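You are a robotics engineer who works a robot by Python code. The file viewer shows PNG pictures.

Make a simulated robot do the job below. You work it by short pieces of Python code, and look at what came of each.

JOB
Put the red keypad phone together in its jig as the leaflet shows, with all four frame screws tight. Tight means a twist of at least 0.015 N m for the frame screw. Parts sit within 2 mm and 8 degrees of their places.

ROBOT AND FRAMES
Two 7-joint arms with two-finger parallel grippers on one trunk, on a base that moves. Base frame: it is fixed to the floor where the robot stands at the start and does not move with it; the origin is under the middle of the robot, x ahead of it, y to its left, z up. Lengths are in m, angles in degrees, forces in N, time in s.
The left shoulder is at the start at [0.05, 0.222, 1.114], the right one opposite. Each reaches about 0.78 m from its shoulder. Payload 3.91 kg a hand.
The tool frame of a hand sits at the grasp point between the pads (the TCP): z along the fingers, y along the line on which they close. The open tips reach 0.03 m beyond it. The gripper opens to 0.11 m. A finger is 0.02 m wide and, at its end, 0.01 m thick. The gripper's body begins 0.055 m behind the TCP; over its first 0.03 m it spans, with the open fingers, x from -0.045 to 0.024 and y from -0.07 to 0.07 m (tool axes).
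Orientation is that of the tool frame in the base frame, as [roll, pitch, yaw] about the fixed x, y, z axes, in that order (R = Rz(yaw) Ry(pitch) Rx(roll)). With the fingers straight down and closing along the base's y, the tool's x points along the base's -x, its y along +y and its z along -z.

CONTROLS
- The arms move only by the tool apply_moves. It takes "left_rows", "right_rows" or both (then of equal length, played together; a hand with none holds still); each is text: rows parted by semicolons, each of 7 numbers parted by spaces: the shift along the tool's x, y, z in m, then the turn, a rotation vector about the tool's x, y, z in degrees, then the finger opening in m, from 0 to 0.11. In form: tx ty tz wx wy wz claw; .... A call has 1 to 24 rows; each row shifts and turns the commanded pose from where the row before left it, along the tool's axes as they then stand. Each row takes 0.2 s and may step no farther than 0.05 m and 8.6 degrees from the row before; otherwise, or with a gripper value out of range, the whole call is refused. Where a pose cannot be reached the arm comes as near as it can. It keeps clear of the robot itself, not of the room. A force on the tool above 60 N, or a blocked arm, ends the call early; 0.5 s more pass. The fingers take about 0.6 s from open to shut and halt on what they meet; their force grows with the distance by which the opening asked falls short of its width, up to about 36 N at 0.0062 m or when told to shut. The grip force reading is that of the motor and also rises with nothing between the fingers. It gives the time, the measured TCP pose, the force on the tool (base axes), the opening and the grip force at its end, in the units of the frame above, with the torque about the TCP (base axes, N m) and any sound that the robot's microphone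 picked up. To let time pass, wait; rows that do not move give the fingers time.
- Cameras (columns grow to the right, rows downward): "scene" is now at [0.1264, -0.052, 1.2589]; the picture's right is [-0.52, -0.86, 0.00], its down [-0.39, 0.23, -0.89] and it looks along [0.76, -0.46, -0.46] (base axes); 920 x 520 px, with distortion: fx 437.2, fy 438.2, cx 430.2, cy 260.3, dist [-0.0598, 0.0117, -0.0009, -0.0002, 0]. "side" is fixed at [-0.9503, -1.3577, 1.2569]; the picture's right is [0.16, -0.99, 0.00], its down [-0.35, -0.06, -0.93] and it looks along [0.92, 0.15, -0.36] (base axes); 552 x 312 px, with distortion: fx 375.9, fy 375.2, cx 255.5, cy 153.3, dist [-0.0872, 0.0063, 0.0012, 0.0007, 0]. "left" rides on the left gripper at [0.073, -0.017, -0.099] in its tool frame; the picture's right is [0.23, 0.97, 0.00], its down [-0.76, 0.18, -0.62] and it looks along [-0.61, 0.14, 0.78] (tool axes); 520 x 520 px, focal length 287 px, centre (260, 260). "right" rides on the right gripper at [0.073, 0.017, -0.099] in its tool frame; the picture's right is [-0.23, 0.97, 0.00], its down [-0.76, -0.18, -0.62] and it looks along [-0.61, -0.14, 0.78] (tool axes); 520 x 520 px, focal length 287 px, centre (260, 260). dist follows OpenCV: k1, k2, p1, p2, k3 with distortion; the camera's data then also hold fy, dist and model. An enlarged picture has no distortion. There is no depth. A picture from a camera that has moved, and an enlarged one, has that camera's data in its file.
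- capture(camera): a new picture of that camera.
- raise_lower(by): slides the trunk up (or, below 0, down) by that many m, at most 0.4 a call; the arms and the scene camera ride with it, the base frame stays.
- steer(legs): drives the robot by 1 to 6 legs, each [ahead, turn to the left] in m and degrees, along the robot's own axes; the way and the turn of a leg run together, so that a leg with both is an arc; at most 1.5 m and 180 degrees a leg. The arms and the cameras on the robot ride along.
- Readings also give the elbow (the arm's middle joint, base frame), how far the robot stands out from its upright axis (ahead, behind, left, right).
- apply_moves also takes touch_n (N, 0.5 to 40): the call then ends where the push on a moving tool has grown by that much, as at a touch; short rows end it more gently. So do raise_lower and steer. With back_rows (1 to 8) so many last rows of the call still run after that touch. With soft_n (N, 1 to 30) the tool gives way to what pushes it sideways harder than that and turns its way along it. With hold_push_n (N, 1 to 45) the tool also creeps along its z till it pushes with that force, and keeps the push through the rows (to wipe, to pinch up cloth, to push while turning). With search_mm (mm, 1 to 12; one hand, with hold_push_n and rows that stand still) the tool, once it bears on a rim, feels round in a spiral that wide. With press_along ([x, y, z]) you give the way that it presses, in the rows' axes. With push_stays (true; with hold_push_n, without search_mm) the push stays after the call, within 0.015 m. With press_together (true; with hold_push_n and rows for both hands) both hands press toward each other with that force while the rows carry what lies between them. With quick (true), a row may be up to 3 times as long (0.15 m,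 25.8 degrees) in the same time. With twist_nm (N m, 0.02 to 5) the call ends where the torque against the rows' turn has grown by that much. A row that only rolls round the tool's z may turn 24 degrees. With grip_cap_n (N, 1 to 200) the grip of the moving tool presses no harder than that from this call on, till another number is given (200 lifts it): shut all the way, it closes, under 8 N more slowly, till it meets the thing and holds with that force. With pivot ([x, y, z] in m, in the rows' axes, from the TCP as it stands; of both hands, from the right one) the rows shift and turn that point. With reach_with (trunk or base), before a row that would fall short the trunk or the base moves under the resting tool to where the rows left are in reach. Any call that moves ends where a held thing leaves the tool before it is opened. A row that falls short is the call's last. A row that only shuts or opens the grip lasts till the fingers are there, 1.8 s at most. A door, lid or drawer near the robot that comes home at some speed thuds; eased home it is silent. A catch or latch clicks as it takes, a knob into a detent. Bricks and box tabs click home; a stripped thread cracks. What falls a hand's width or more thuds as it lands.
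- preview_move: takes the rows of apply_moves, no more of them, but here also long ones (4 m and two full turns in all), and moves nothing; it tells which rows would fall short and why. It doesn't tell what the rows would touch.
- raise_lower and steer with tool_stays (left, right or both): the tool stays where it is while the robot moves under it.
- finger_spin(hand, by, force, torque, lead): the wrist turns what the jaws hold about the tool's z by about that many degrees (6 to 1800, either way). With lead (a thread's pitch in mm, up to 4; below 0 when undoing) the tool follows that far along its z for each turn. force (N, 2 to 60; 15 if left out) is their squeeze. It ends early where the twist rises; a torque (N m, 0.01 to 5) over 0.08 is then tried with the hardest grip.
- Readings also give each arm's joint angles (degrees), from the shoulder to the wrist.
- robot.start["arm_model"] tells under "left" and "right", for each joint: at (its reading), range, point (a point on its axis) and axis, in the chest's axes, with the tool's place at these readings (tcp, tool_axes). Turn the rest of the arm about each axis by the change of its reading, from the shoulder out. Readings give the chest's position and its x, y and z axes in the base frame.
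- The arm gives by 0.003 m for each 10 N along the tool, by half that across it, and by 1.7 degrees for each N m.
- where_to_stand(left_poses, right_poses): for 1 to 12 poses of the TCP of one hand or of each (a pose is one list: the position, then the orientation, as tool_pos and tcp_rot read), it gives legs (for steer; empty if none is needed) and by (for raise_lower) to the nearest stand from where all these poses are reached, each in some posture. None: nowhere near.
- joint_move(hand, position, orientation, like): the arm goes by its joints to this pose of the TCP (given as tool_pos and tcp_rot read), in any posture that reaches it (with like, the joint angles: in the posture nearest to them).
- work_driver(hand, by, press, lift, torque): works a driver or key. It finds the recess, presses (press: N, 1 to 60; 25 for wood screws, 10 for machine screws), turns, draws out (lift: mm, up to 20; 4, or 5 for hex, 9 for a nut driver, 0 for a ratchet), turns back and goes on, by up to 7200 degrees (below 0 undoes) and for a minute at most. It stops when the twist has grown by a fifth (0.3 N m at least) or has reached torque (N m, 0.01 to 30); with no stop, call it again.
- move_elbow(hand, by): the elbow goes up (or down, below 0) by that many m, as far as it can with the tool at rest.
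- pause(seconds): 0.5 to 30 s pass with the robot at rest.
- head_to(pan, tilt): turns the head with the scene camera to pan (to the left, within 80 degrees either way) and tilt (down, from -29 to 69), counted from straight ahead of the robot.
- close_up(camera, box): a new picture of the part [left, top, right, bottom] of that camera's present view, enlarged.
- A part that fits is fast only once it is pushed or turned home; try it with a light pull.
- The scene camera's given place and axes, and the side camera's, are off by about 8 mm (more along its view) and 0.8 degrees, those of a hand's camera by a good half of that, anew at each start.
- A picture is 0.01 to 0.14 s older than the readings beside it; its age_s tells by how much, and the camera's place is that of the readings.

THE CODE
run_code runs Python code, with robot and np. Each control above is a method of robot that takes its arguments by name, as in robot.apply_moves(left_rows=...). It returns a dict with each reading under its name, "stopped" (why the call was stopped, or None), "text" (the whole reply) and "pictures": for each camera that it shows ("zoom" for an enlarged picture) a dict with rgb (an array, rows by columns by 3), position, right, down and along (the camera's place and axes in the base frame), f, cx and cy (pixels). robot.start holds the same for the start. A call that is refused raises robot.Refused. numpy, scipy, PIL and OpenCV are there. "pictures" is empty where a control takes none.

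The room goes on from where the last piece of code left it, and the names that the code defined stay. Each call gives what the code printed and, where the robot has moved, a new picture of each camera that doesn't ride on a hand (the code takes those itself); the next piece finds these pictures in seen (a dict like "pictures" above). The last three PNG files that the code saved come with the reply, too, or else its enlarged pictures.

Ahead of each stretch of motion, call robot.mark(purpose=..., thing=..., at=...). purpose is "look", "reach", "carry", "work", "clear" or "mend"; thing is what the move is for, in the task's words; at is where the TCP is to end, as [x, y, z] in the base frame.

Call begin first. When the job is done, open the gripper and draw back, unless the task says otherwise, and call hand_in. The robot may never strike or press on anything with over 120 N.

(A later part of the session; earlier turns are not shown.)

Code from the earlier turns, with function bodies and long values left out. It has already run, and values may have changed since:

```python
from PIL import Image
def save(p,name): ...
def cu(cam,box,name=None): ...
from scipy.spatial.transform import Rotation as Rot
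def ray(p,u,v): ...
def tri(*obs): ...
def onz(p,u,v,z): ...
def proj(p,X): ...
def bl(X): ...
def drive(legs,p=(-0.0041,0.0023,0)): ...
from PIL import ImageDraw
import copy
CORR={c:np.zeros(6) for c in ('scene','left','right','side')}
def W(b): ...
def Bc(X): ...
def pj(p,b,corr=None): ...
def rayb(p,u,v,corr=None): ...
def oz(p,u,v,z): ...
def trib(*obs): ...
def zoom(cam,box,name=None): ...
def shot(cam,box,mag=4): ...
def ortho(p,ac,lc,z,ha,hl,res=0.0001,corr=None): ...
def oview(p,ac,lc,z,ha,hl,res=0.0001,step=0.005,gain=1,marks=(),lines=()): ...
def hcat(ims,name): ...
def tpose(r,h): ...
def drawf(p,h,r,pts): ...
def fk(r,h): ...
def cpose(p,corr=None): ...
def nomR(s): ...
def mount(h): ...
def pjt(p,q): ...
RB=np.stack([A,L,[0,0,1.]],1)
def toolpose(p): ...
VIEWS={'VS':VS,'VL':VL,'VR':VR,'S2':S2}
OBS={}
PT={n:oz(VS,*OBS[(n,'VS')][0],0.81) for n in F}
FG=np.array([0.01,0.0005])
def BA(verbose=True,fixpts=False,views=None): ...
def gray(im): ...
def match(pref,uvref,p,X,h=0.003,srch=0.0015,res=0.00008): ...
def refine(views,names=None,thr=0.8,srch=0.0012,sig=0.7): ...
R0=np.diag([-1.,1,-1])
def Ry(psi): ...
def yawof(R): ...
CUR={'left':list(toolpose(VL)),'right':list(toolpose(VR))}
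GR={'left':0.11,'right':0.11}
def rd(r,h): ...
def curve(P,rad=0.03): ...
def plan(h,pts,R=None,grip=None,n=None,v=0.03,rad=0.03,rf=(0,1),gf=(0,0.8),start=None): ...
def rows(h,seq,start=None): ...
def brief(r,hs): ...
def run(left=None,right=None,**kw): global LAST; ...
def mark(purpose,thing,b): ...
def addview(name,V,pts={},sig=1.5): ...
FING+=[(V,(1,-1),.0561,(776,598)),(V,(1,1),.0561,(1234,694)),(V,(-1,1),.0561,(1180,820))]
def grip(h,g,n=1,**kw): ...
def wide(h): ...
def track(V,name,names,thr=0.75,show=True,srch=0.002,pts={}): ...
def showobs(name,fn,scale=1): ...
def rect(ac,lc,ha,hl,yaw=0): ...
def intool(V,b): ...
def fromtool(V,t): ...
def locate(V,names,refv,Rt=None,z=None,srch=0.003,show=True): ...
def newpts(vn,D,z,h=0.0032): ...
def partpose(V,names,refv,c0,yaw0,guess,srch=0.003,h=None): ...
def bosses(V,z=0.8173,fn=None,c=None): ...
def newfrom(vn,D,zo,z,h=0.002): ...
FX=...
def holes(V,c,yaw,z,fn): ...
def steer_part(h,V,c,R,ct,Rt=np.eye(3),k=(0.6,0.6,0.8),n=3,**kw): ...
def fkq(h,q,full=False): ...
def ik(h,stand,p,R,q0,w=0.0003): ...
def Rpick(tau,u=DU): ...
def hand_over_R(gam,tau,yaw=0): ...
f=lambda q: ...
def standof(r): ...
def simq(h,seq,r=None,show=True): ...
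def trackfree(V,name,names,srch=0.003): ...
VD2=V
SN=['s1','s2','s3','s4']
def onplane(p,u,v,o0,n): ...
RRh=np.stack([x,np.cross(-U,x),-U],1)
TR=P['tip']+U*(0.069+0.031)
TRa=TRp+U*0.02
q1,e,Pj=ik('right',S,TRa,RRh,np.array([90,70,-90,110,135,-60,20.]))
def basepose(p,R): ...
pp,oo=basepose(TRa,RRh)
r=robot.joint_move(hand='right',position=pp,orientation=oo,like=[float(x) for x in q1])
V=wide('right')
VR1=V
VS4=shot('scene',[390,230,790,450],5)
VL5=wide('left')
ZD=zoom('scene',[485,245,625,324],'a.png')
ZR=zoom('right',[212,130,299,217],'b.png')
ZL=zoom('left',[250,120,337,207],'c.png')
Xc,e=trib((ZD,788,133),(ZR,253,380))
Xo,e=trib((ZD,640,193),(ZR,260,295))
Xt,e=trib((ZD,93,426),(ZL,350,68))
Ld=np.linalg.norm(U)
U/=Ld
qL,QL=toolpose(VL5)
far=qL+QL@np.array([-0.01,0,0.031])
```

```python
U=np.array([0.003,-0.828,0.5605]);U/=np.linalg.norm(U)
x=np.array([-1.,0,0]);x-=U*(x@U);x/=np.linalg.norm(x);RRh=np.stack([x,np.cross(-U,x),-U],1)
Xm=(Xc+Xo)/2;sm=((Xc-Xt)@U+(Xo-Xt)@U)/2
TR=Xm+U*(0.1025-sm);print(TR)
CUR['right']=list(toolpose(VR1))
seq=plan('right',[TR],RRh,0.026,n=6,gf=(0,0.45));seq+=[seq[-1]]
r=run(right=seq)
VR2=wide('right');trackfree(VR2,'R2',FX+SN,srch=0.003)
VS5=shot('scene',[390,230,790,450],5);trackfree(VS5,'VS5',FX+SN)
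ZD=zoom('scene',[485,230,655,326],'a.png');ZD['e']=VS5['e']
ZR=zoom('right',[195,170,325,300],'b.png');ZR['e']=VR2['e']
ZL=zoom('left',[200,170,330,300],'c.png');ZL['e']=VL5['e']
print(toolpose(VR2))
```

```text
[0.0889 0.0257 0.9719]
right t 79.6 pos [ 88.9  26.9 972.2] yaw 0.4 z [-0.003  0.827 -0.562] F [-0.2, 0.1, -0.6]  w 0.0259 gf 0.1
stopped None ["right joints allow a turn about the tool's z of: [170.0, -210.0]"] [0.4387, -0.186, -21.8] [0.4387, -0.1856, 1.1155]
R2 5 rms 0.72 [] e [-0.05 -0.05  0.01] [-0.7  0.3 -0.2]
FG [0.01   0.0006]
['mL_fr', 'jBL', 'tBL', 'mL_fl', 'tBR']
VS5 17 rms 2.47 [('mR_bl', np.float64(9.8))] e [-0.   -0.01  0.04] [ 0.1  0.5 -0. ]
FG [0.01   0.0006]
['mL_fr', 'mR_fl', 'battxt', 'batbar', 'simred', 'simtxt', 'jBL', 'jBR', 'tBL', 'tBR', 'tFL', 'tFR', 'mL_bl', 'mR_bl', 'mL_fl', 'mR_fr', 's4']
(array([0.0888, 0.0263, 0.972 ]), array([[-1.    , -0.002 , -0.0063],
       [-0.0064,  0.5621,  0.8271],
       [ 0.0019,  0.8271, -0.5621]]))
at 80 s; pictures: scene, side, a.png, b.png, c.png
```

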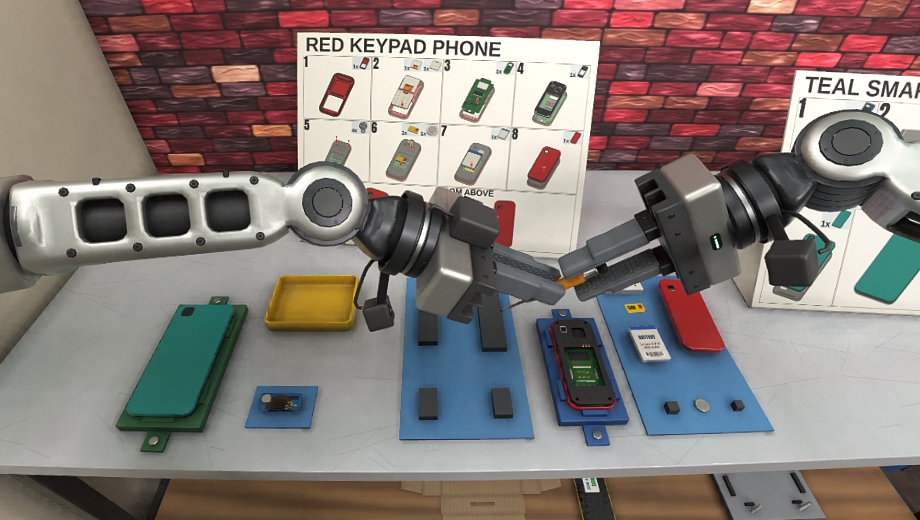

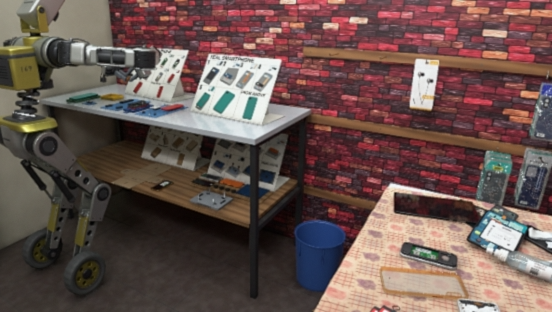

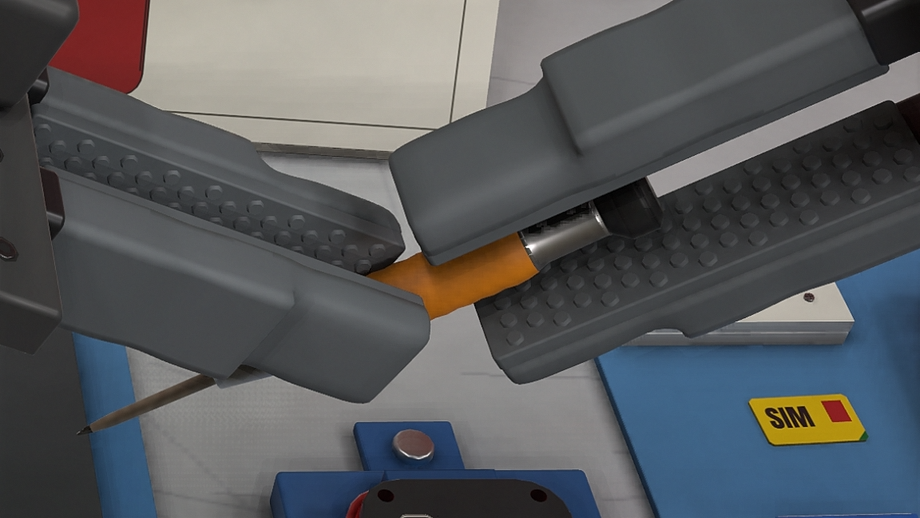

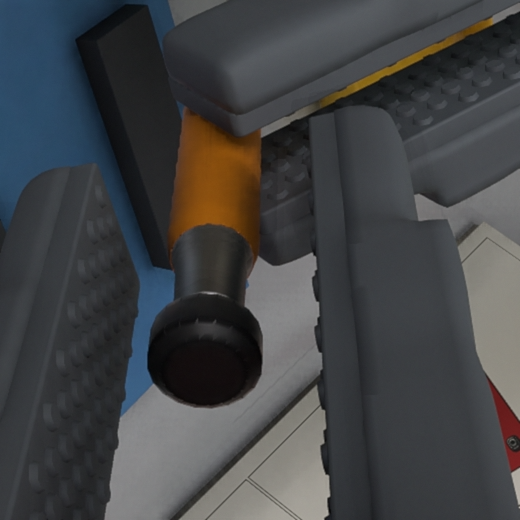

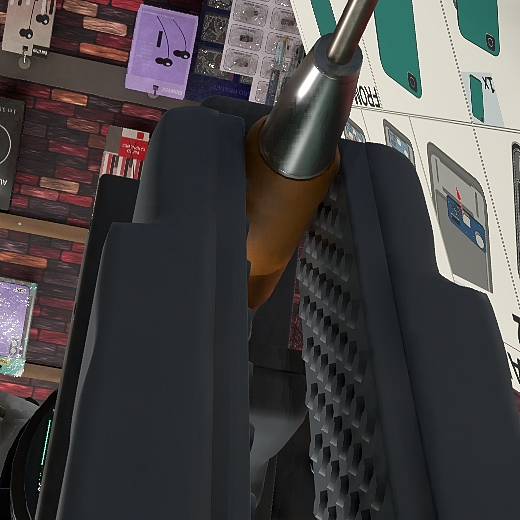

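```python
OBS.pop(('mR_bl','VS5'))
FING+=[(ZR,(1,-1),.0259,(96,163)),(ZR,(-1,-1),.0259,(141,285)),(ZR,(1,1),.0259,(308,116))]
BA(False)
for c in CORR:print(c,np.degrees(CORR[c][:3]).round(2),(CORR[c][3:]*1000).round(1))
for p,(sx,sy),w,uv in FING:print((pjt(p,[sx*FG[0],sy*(w/2+FG[1]),.03])-uv).round(1),end=' ')
print(FG)
ZR['e']=VR2['e'];ZD['e']=VS5['e']
Xo2,e=trib((ZD,529,252),(ZR,215,256));print('or',Xo2*1000,e,intool(VR2,Xo2)*1000)
VL6=wide('left');trackfree(VL6,'L32',['battxt','batbar','simred','simtxt','mR_fr','s2','s3','s4']);ZL2=zoom('left',[250,120,337,207]);ZL2['e']=VL6['e']
Xt2,e=trib((ZD,77,433),(ZL2,350,68));print('tip',Xt2*1000,e,intool(VR2,Xt2)*1000)
qL,QL=toolpose(VL6)
Xc2=onplane(ZR,206,366,qL-0.0005*QL[:,1],QL[:,1]);print('cap',Xc2*1000,intool(VR2,Xc2)*1000)
I=Image.fromarray(ZD['rgb']);d=ImageDraw.Draw(I)
for sy in(-1,1):
    pts=[tuple(pj(ZD,fromtool(VR2,[x,sy*(.0259/2+FG[1]),z]))) for x,z in((.01,-.04),(.01,.03),(-.01,.03),(-.01,-.04))];d.line(pts,fill='cyan')
    pts=[tuple(pj(ZD,fromtool(VL6,[x,sy*(.0102/2+FG[1]),z]))) for x,z in((.01,-.04),(.01,.03),(-.01,.03),(-.01,-.04))];d.line(pts,fill='yellow')
d.line([tuple(pj(ZD,fromtool(VR2,[0,0,z]))) for z in(-.02,.11)],fill='lime')
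I.save('a.png')
```

```text
scene [-1.02 -0.22 -0.06] [-6.3 -9.5  1.8]
left [0.51 0.1  0.28] [-4.5  0.1  2.4]
right [ 0.14 -0.52 -0.28] [ 6.7 -1.4 -2.7]
side [0. 0. 0.] [0. 0. 0.]
[-1.2 -0.2] [-0.8 -0.1] [-0.8 -0.5] [0.3 0.7] [-0.1 -1.6] [1.8 1.7] [-0.4  1.3] [-0.1 -5.3] [-0.6  0.2] [ 0.6 -0.6] [0.7 0.8] [ 0.6 -1. ] [0.8 2.3] [-1.2  2.5] [0.01   0.0007]
or [ 86.4413  39.7405 963.1912] [0.61, 0.61] [ 2.2085  0.0299 15.9007]
L32 6 rms 0.80 [] e [ 0.   -0.01 -0.05] [-1.7  0.7  0.1]
FG [0.01   0.0007]
['battxt', 'simred', 'simtxt', 'mR_fr', 's2', 'batbar']
tip [ 87.7744 110.6396 914.6723] [0.14, 0.14] [  0.3125  -0.2671 101.801 ]
cap [ 87.7061  22.8744 974.712 ] [ 1.0777  0.0793 -4.5324]
at 80 s; pictures: a.png
```

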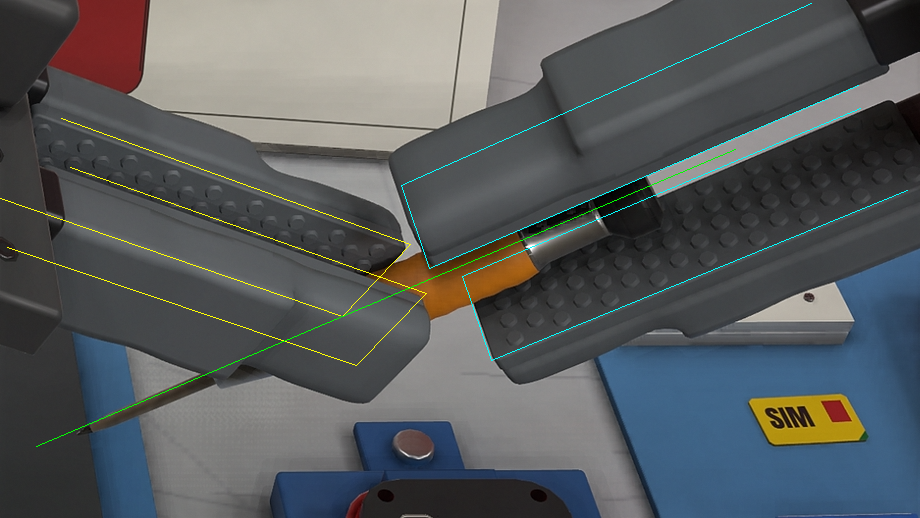

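```python
CUR['right']=list(toolpose(VR2))
r=run(right=[(CUR['right'][0]+[-0.0005,0,0],CUR['right'][1],0.026),(CUR['right'][0]+[-0.0005,0,0],CUR['right'][1],0.0),(CUR['right'][0]+[-0.0005,0,0],CUR['right'][1],0.0)],grip_cap_n=200)
print(r['left_wrist_force'],r['left_torque'],r['right_torque'])
zoom('scene',[485,230,655,326],'a.png');zoom('right',[195,170,325,300],'b.png')
```

```text
right t 80.9 pos [ 88.5  26.7 972.2] yaw 0.4 z [-0.003  0.826 -0.564] F [0.9, 0.1, -0.3] [-0.31, 0.13, -0.1] w 0.0105 gf 35.8
stopped None ["right joints allow a turn about the tool's z of: [170.0, -210.0]"] [0.4387, -0.186, -21.8] [0.4388, -0.1857, 1.1155]
[0.4, 0.0, 0.5] [0.02, 0.0, 0.01] [-0.02, 0.0, 0.01]
at 81 s; pictures: scene, side, a.png, b.png
```

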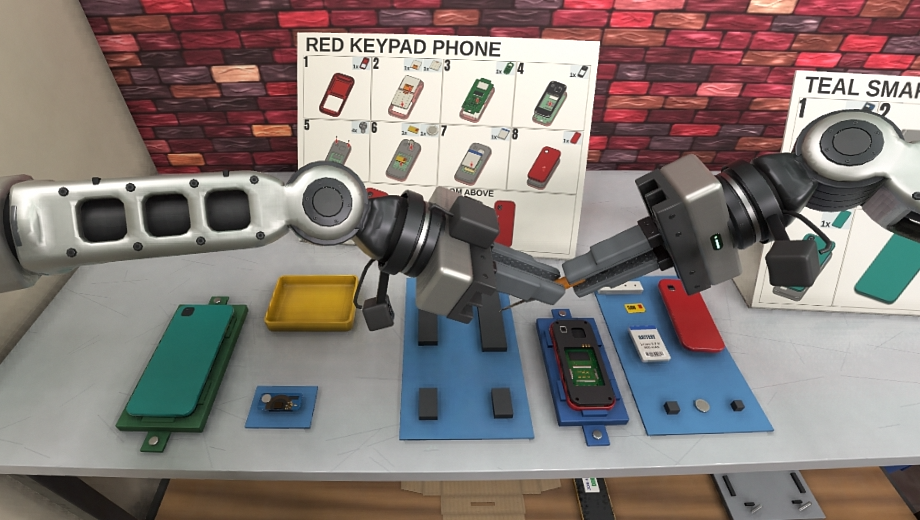

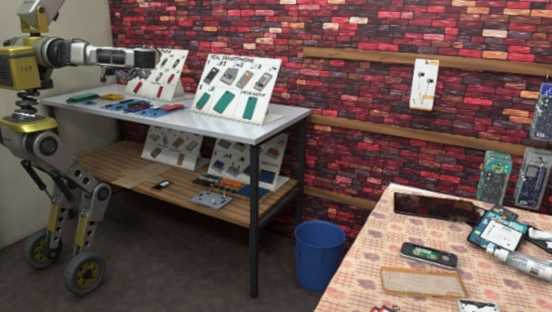

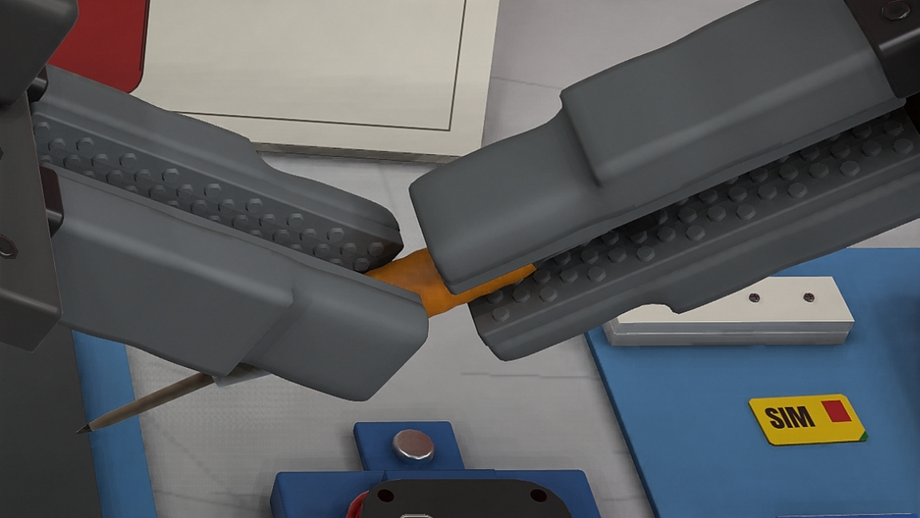

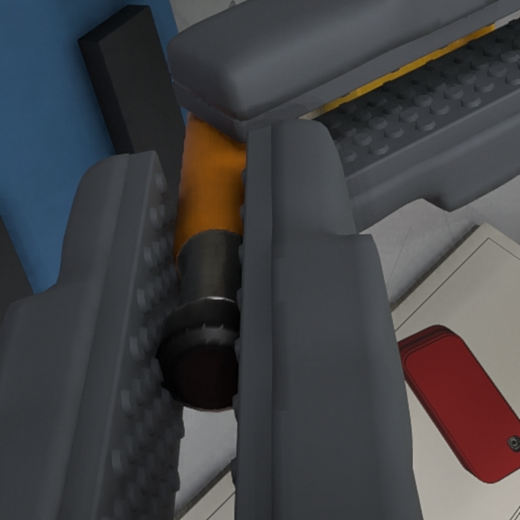

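```python
HAND={'L':[toolpose(VL6)[0].copy(),toolpose(VL6)[1].copy()],'R':copy.deepcopy(CUR['right'])}
CUR['left']=list(toolpose(VL6))
TLo=np.array([0.11,0.21,0.935])
mark('clear','screwdriver',TLo)
seqL=[(CUR['left'][0],CUR['left'][1],0.05)]
GR['left']=0.05
seqL+=plan('left',[CUR['left'][0]-CUR['left'][1][:,2]*0.04,TLo],None,0.11,v=0.028,rad=0.02,gf=(0,0.6))
r=run(left=seqL);print(r['right_grip_width'],r['left_joint angles'],Bc(np.array(r['left_elbow'])))
VR3=wide('right');trackfree(VR3,'R3',FX+SN)
VS6=shot('scene',[390,230,790,450],5);trackfree(VS6,'VS6',[n for n in FX+SN if n!='mR_bl'])
VL7=wide('left');trackfree(VL7,'L33',FX+SN,srch=0.004)
ZD=zoom('scene',[485,230,655,326],'a.png');ZD['e']=VS6['e']
def zoomat(V,X,name=None,half=43.4):
    "6x picture of camera V['cam'] around bench point X; V gives the pose"
    cam=V['cam'];uv=pj(V,X);x=(uv[0]-V['cx'])/V['f'];y=(uv[1]-V['cy'])/V['f']
    if cam=='scene':
        r2=x*x+y*y;s=1-0.0598*r2+0.0117*r2*r2;u=430.2+437.2*x*s;v=260.3+438.2*y*s;hw,hh=half*920/520,half;Wd=920
    else:u=260+286.9*x;v=260+286.9*y;hw=hh=half;Wd=520
    u=np.clip(u,hw,Wd-hw);v=np.clip(v,hh,520-hh)
    Z=zoom(cam,[u-hw,v-hh,u+hw,v+hh],name);Z['e']=V['e'];return Z
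Xt=fromtool(VR3,[0,0,0.102])
ZR=zoomat(VR3,Xt);ZL=zoomat(VL7,Xt)
hcat([Image.fromarray(ZR['rgb']),Image.fromarray(ZL['rgb'])],'b.png');print(pj(ZR,Xt),pj(ZL,Xt),pj(ZD,Xt))
Image.fromarray(VL7['rgb'][::2,::2]).save('c.png')
```

```text
left t 83.0 pos [110.8 211.3 934.6] yaw -90.3 z [-0.003 -0.905 -0.426] F [-0.9, -0.1, -0.5]  w 0.11 gf 0.0
stopped None ["left joints allow a turn about the tool's z of: [120.0, -260.0]"] [0.4387, -0.186, -21.8] [0.4387, -0.1857, 1.1146]
0.0105 [69.9, 48.4, -82.6, 102.0, 131.3, -40.4, -65.9] [-0.0729  0.6018  1.0428]
R3 5 rms 0.58 [] e [-0.03 -0.04  0.01] [-0.5  0.1 -0.1]
FG [0.01   0.0007]
['mL_fr', 'jBL', 'tBL', 'mL_fl', 'tBR']
VS6 18 rms 0.57 [] e [-0.03 -0.02  0.03] [0.1 0.2 0.1]
FG [0.01   0.0007]
['mL_fr', 'mR_fl', 'battxt', 'batbar', 'simred', 'simtxt', 'jBL', 'jBR', 'tBL', 'tBR', 'tFL', 'tFR', 'mL_bl', 'mL_br', 'mL_fl', 'mR_fr', 's3', 's4']
L33 6 rms 2.22 [('tFL', np.float64(4.1))] e [-0.04 -0.01  0.  ] [-0.8  0.5 -1.2]
FG [0.01   0.0007]
['mL_fr', 'jBR', 'tBR', 'tFL', 'tFR', 'mL_br']
[261.2525 257.6453] [261.86  258.412] [ 76.5971 434.6371]
at 83 s; pictures: scene, side, a.png, b.png, c.png
```

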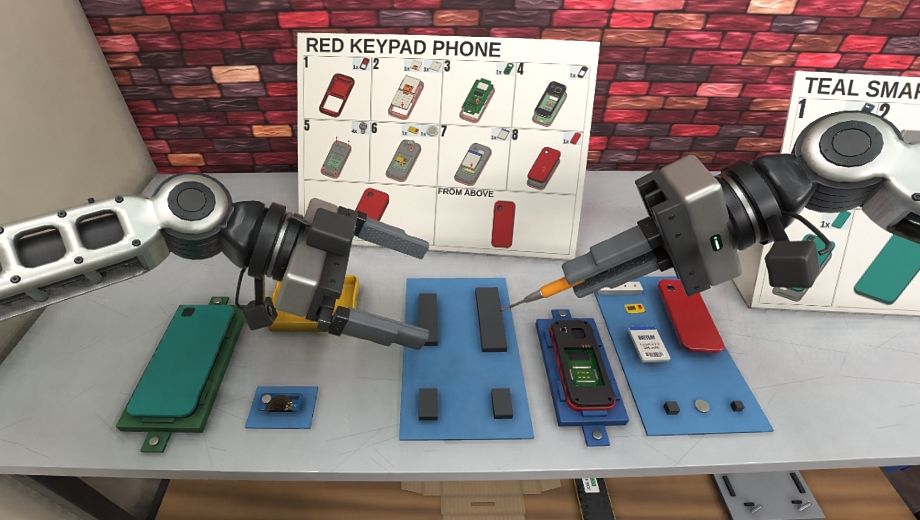

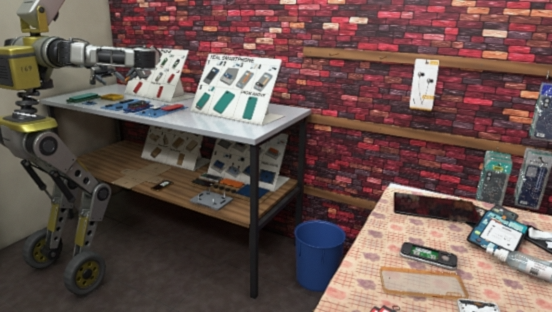

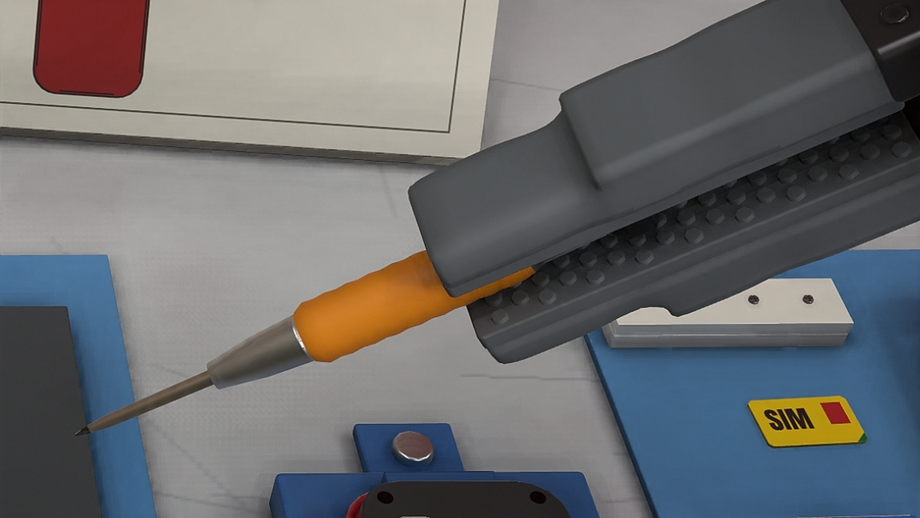

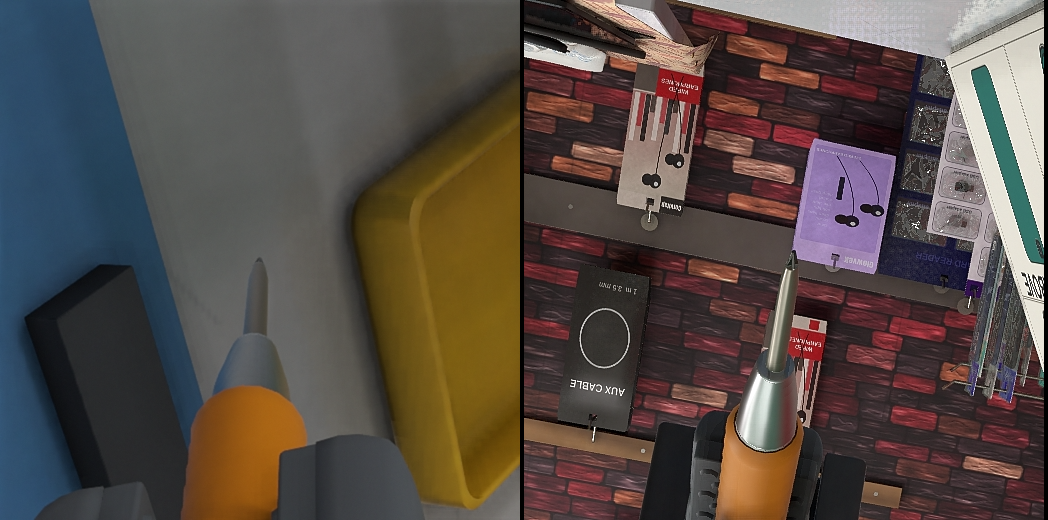

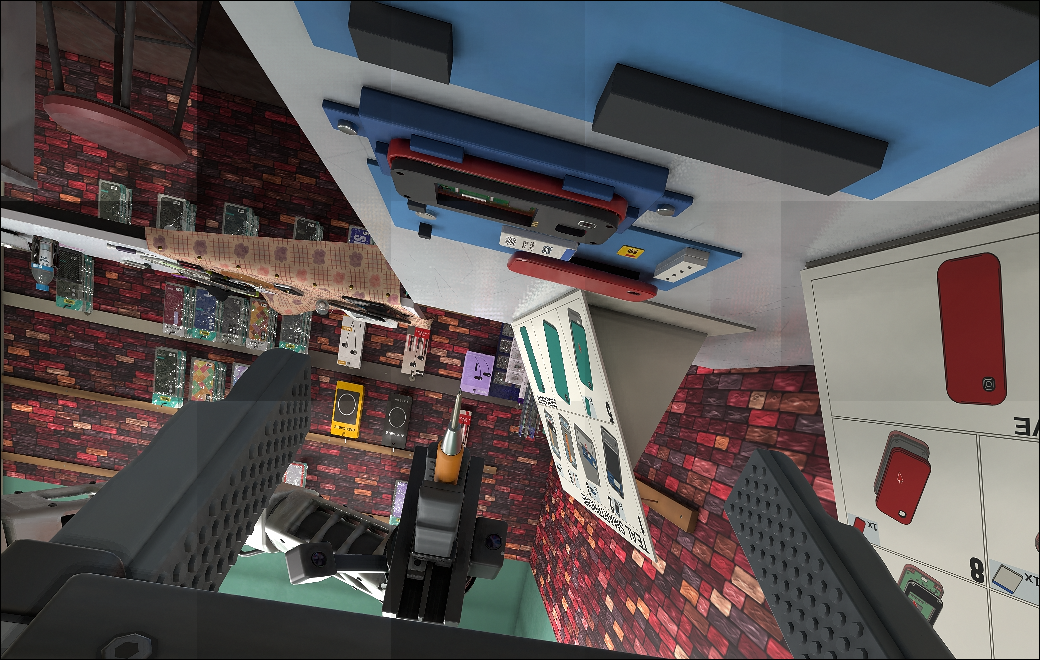

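```python
Xt,e=trib((ZD,74,436),(ZR,259,257));tipT=intool(VR3,Xt);print(e,tipT*1000)
print([ (PT[n]*1000).round(2) for n in SN])
CUR['right']=list(toolpose(VR3))
T=PT['s1']+[0,0,0.010]-R0@tipT
mark('reach','frame screw',T-[0,0,.009])
seq=plan('right',[T+[0,0,0.03],T],R0,v=0.025,rad=0.03,rf=(0,0.85));seq+=[seq[-1]]
print(len(seq),robot.preview_move(right_rows=rows('right',seq))['text'])
r=run(right=seq);print(r['right_joint angles'])
VR4=wide('right');trackfree(VR4,'R4',FX+SN)
q,Q=toolpose(VR4);print(q*1000,Q[:,2],fromtool(VR4,tipT)*1000)
Image.fromarray(VR4['rgb'][::2,::2]).save('a.png')
ZR=zoomat(VR4,PT['s1']);
VL7=wide('left');VL7['e']=VIEWS['L33']['e'];ZL=zoomat(VL7,PT['s1'])
hcat([Image.fromarray(ZR['rgb']),Image.fromarray(ZL['rgb'])],'b.png')
```

```text
[0.05, 0.05] [ -0.1474  -0.2987 102.6669]
[array([219.55, -61.61, 810.95]), array([219.55, -75.65, 810.97]), array([219.6 , -89.7 , 810.95]), array([ 219.57, -103.74,  810.95])]
14 every row is in reach
right t 86.0 pos [219.8 -61.2 925.4] yaw 0.2 z [-0.     0.005 -1.   ] F [0.5, 0.1, 0.7]  w 0.0105 gf 36.5
stopped None ["right joints allow a turn about the tool's z of: [140.0, -200.0]"] [0.4387, -0.186, -21.8] [0.4374, -0.187, 1.1162]
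[96.2, 35.5, -101.0, 71.3, 97.3, -84.5, 34.3]
R4 13 rms 1.48 [] e [ 0.01  0.06 -0.01] [-0.4 -1.2  0.1]
FG [0.01   0.0007]
['simred', 'simtxt', 'jBL', 'jBR', 'tBL', 'tBR', 'mL_br', 'mR_bl', 'mR_br', 's1', 's2', 's3', 's4']
[219.6507 -61.6089 923.5017] [-0.0023  0.0043 -1.    ] [219.5605 -61.4612 820.8344]
at 86 s; pictures: scene, side, a.png, b.png
```

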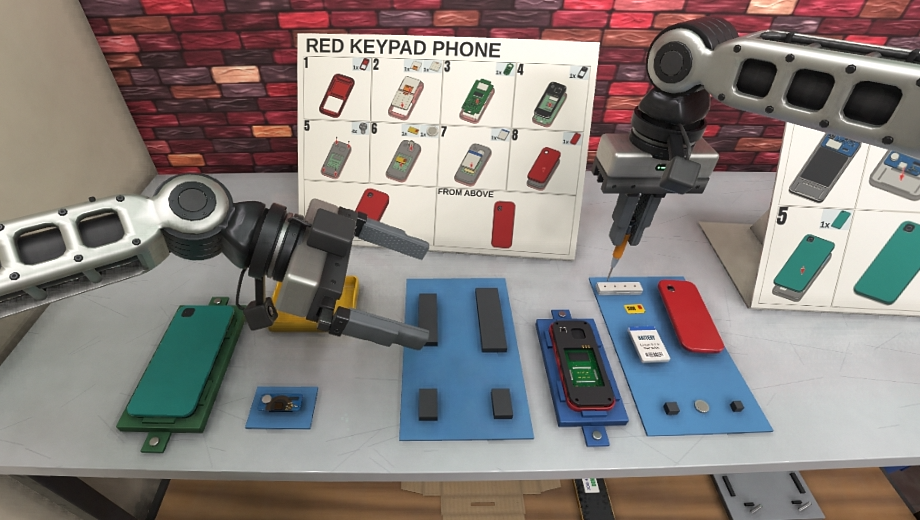

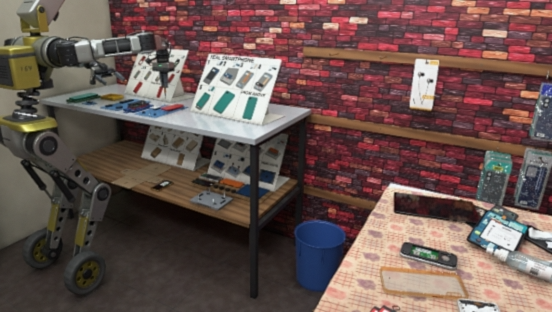

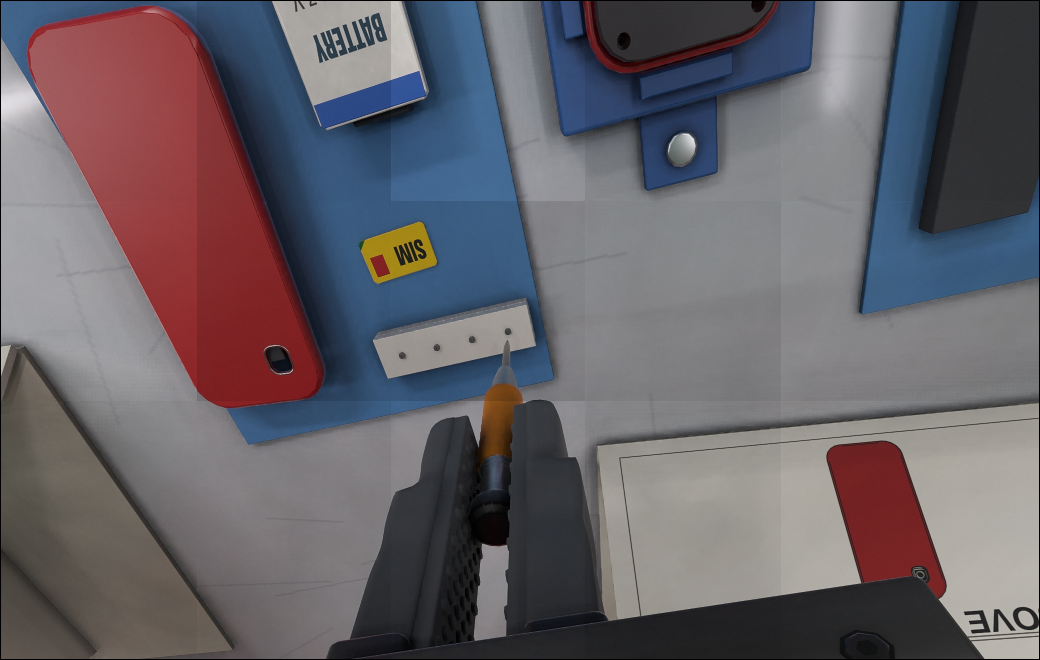

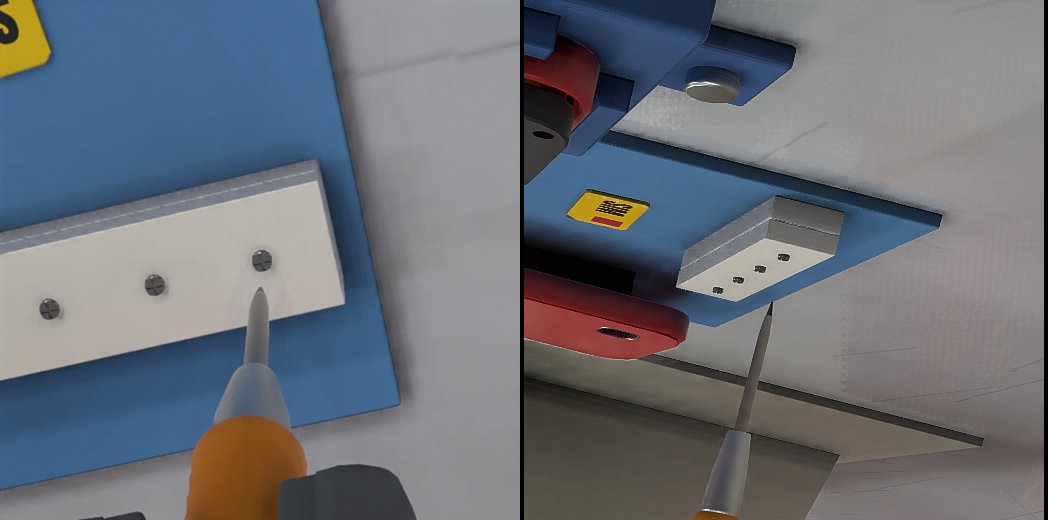

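```python
Xs,e=trib((ZR,261.5,261.7),(ZL,259.5,258.3));print('screw',Xs*1000,e)
Xt,e=trib((ZR,260,287),(ZL,248,301));print('tip',Xt*1000,e,intool(VR4,Xt)*1000)
print((Xs-Xt)*1000)
def up(Z,c,h=45,s=5):
    u,v=[int(round(x)) for x in c];I=Image.fromarray(Z['rgb']).crop((u-h,v-h,u+h,v+h)).resize((2*h*s,2*h*s),Image.BICUBIC);d=ImageDraw.Draw(I)
    for k in range(-(-(u-h)//10)*10,u+h,10):x=(k-(u-h)+.5)*s;d.line([(x,0),(x,5)],fill='yellow');d.text((x-8,6),str(k),fill='yellow')
    for k in range(-(-(v-h)//10)*10,v+h,10):y=(k-(v-h)+.5)*s;d.line([(0,y),(5,y)],fill='yellow');d.text((7,y-5),str(k),fill='yellow')
    return I
hcat([up(ZR,(260,272)),up(ZL,(255,278))],'a.png')
```

```text
screw [220.0262 -61.6075 810.6413] [0.14, 0.14]
tip [219.8255 -61.5396 819.6568] [0.16, 0.16] [ -0.4148  -0.3831 103.8435]
[ 0.2007 -0.0679 -9.0154]
at 86 s; pictures: a.png
```

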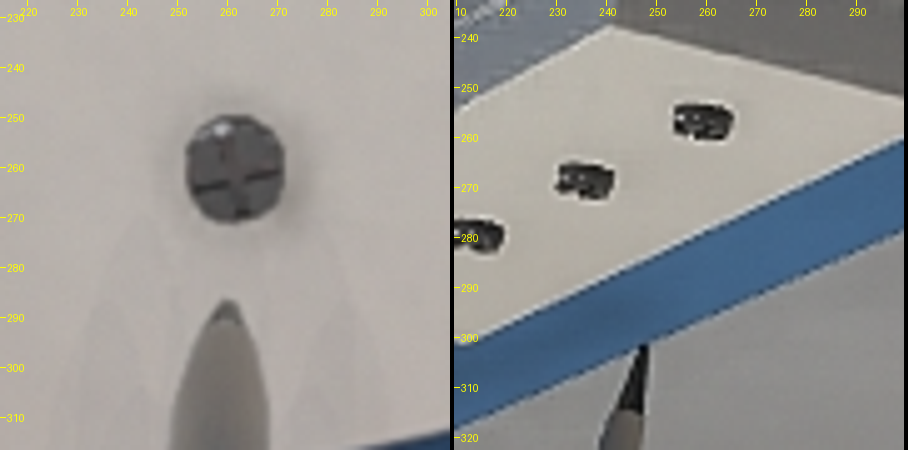

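```python
tipT=np.array([-0.0003,-0.00035,0.1035])
TIPPX=pjt(ZR,tipT);print(TIPPX)
def two(X,name='a.png',h=45,s=5,off=(0,10)):
    "enlarged views of bench point X from both hand cameras, with poses carried over"
    global ZR,ZL
    ZL=zoomat(VL7,X)
    ZR=zoom('right',[210,122,297,209]);ZR['e']=np.zeros(6)
    hcat([up(ZR,pjt(ZR,tipT),h,s),up(ZL,pj(ZL,X)+off,h,s)],name)
p=CUR['right'][0]+[0.0002,0,0]
r=run(right=plan('right',[p-[0,0,0.0072]],n=3))
two(Xs)
```

```text
[259.3851 285.8703]
right t 86.8 pos [219.7 -61.8 917.1] yaw 0.2 z [-0.     0.005 -1.   ] F [0.4, 0.0, -0.2]  w 0.0105 gf 36.3
stopped None ["right joints allow a turn about the tool's z of: [140.0, -200.0]"] [0.4387, -0.186, -21.8] [0.4374, -0.187, 1.1162]
at 87 s; pictures: scene, side, a.png
```

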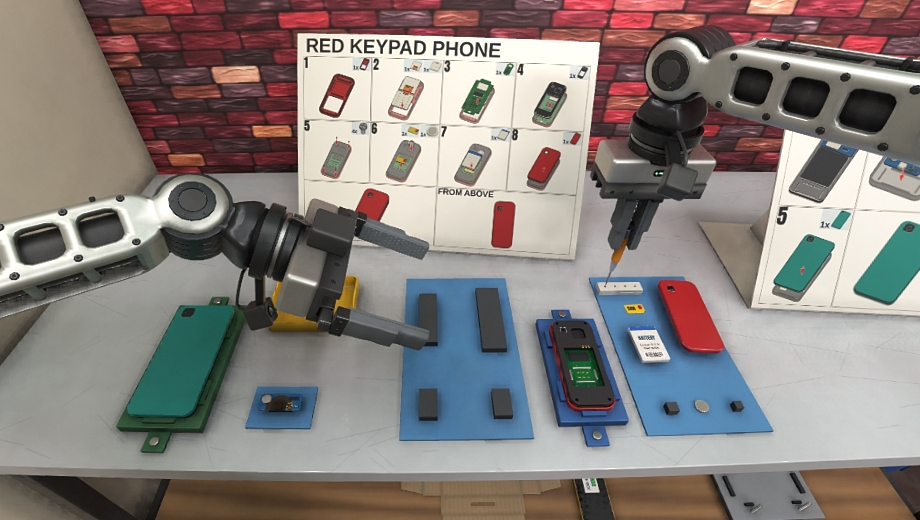

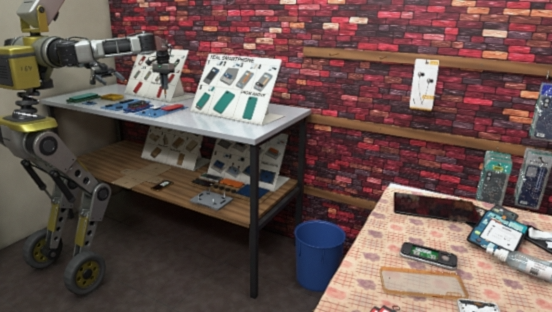

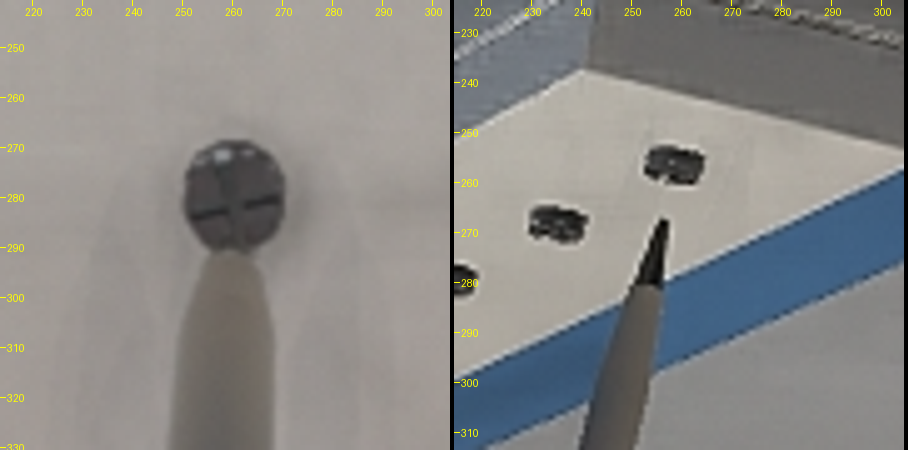

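```python
keep=copy.deepcopy(CUR['right'])
mark('work','frame screw',keep[0]-[0,0,.003])
r=run(right=plan('right',[keep[0]-[0,0,0.0036]],n=3)+[(keep[0]-[0,0,0.0036],keep[1],0.0)]*2)
two(Xs)
```

```text
right t 87.9 pos [220.5 -61.5 914.6] yaw 0.2 z [ 0.002  0.005 -1.   ] F [-0.7, -0.7, 2.8] [-1.06, -0.14, 3.11] w 0.0105 gf 36.1
stopped None ["right joints allow a turn about the tool's z of: [140.0, -200.0]"] [0.4387, -0.186, -21.8] [0.4371, -0.1868, 1.1162]
at 88 s; pictures: scene, side, a.png
```

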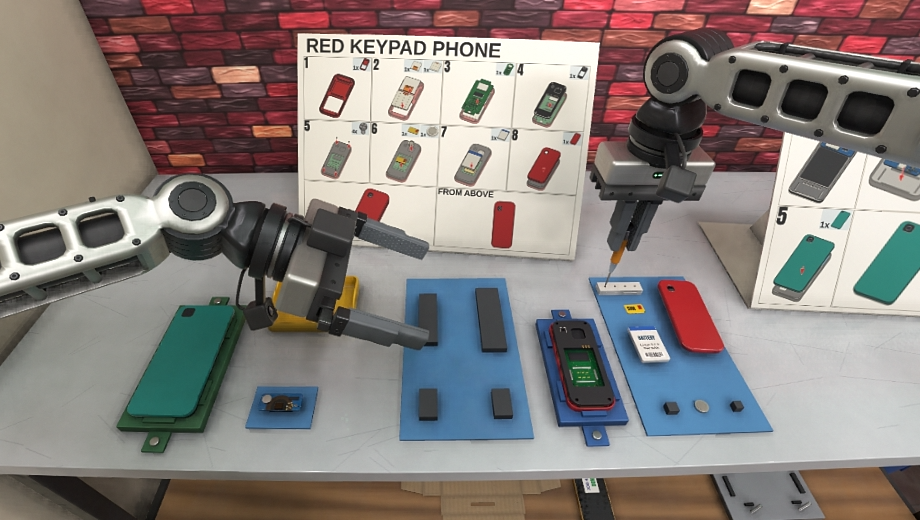

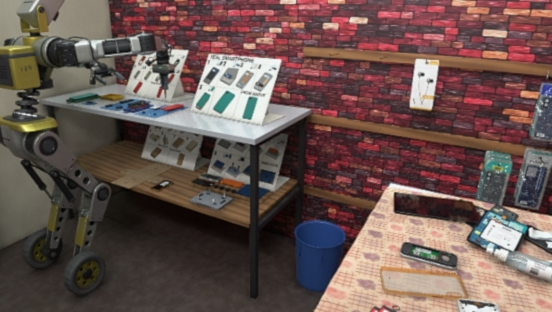

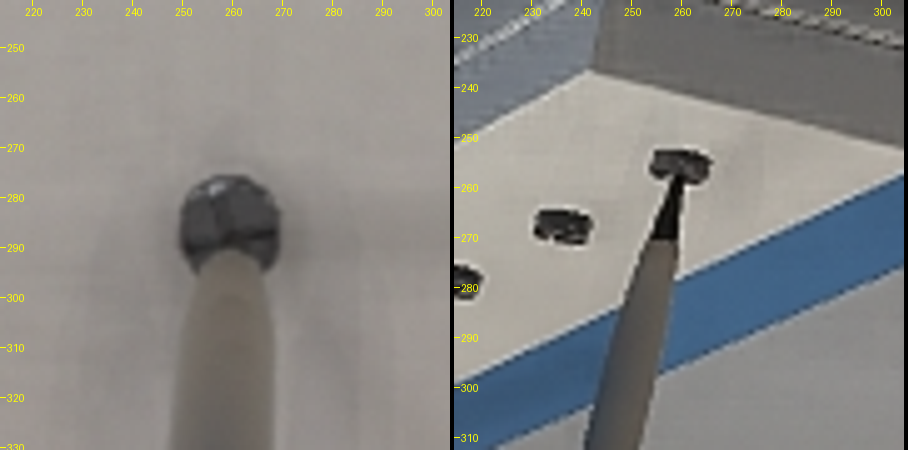

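```python
mark('carry','frame screw',keep[0]+[0,0,.006])
r=run(right=plan('right',[keep[0]+[0,0,0.005]],n=4))
two(Xs,off=(-4,18))
```

```text
right t 89.0 pos [219.3 -61.9 922.2] yaw 0.2 z [ 0.002  0.005 -1.   ] F [0.4, 0.3, -0.3]  w 0.0105 gf 35.9
stopped None ["right joints allow a turn about the tool's z of: [140.0, -200.0]"] [0.4387, -0.186, -21.8] [0.4373, -0.1869, 1.1162]
at 89 s; pictures: scene, side, a.png
```

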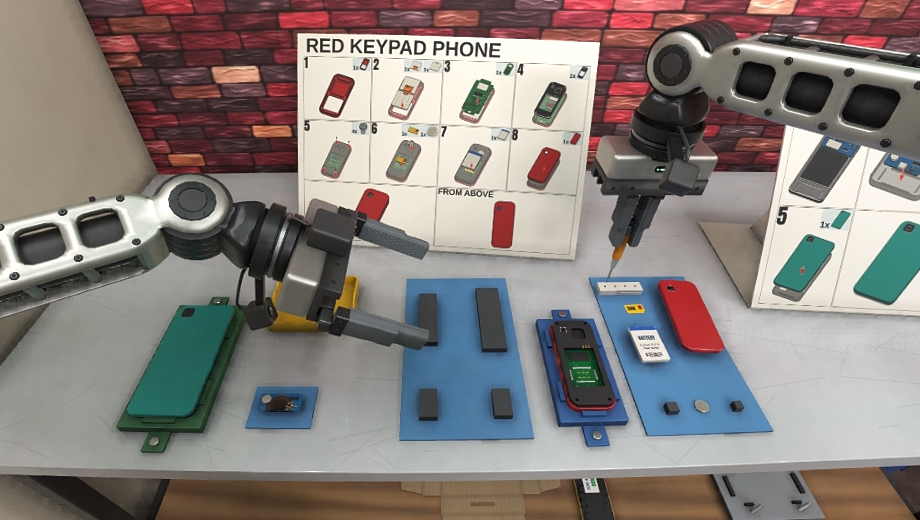

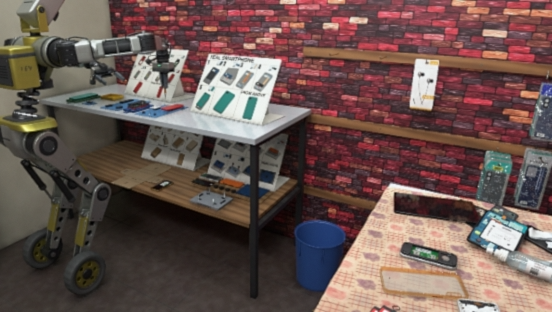

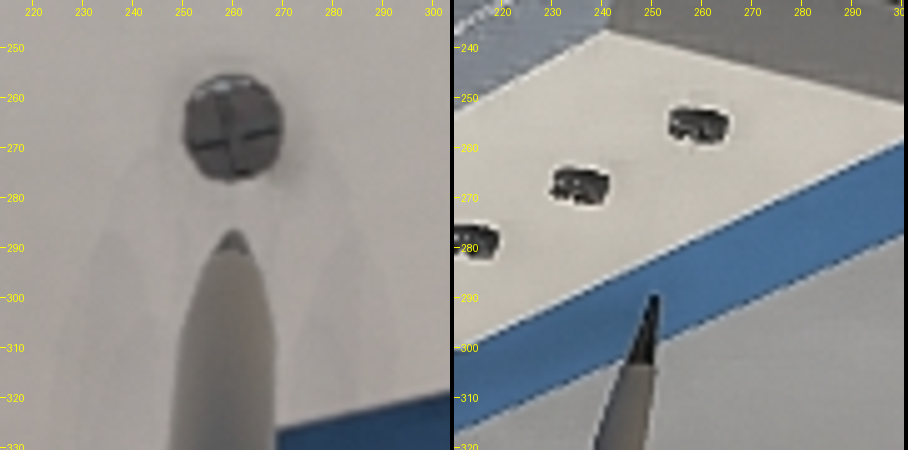

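```python
hcat([up(ZL2,(340,95),40,7),up(VD2,(1220,535),27,10)],'a.png')
Z=zoomat(VS6,fromtool(VR4,tipT)+[0,0,-0.002],half=20)
Image.fromarray(Z['rgb']).save('b.png')
```

```text
at 89 s; pictures: a.png, b.png
```

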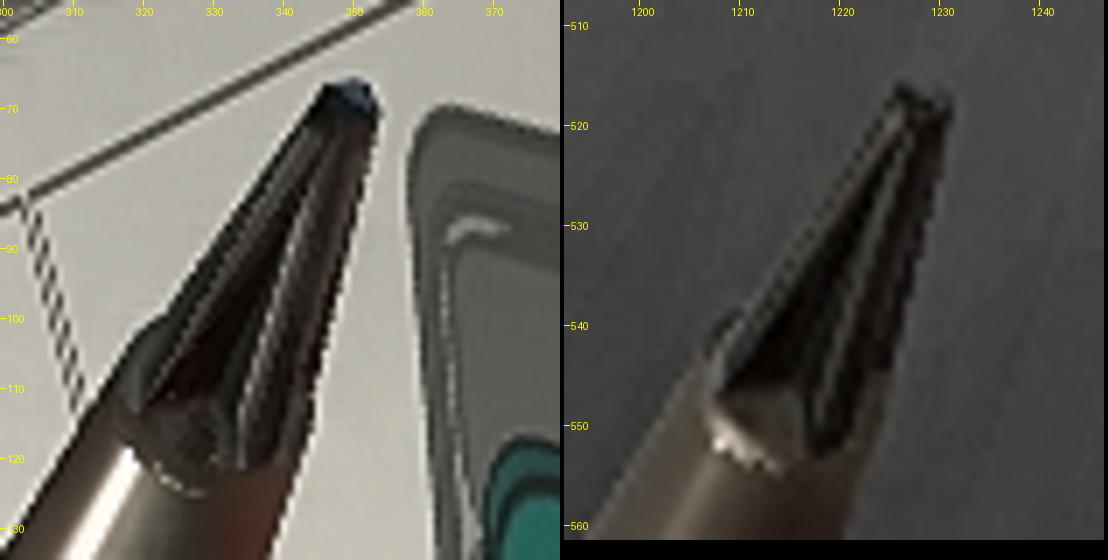

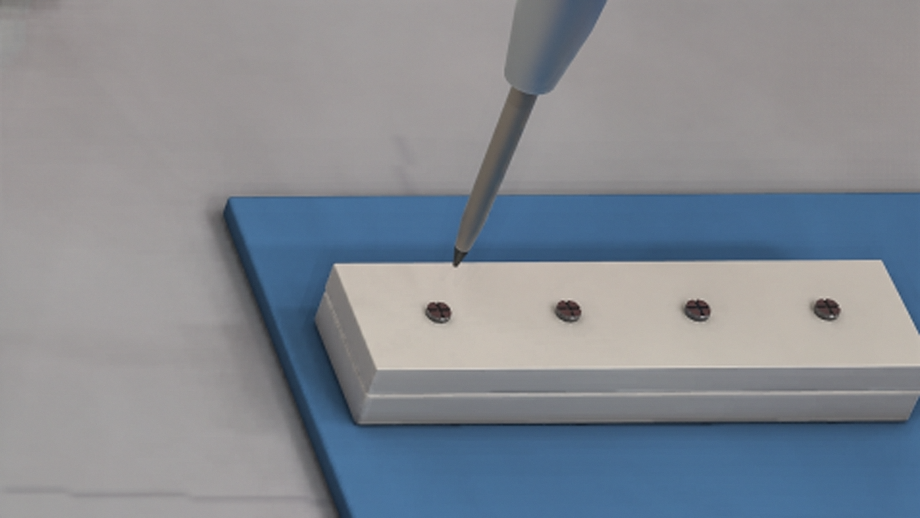

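```python
def tippos():return CUR['right'][0]+CUR['right'][1]@tipT
def tipmove(d=(0,0,0),yaw=0,n=3,hold=0,via=None,**kw):
    p,R=CUR['right'];t0=p+R@tipT;seq=[]
    n=max(n,int(np.ceil(abs(yaw)/6.5)))
    for x in np.arange(1,n+1)/n:
        u=0.5*x+0.5*(3*x*x-2*x**3);Rn=Rot.from_euler('z',yaw*u,degrees=True).as_matrix()@R
        seq.append((t0+np.array(d)*u-Rn@tipT,Rn,0.0))
    return run(right=seq+[seq[-1]]*hold,**kw)
mark('work','frame screw',keep[0]-[0,0,.003])
r=tipmove((0.0001,0,-0.0055),17,n=4)
two(Xs,'b.png')
r=tipmove((0,0,-0.0036),n=3,hold=2)
two(Xs)
```

```text
right t 90.1 pos [220.9 -62.5 918. ] yaw 17.2 z [-0.002  0.005 -1.   ] F [-0.9, -1.2, -0.4]  w 0.0105 gf 35.9
stopped None ["right joints allow a turn about the tool's z of: [150.0, -190.0]"] [0.4387, -0.186, -21.8] [0.4382, -0.1859, 1.1131]
right t 91.1 pos [221.3 -59.8 915.5] yaw 17.1 z [-0.001  0.003 -1.   ] F [-0.6, -0.8, 4.3] [-0.08, -0.29, 3.93] w 0.0105 gf 36.7
stopped None ["right joints allow a turn about the tool's z of: [150.0, -190.0]"] [0.4387, -0.186, -21.8] [0.4381, -0.1856, 1.1132]
at 91 s; pictures: scene, side, b.png, a.png
```

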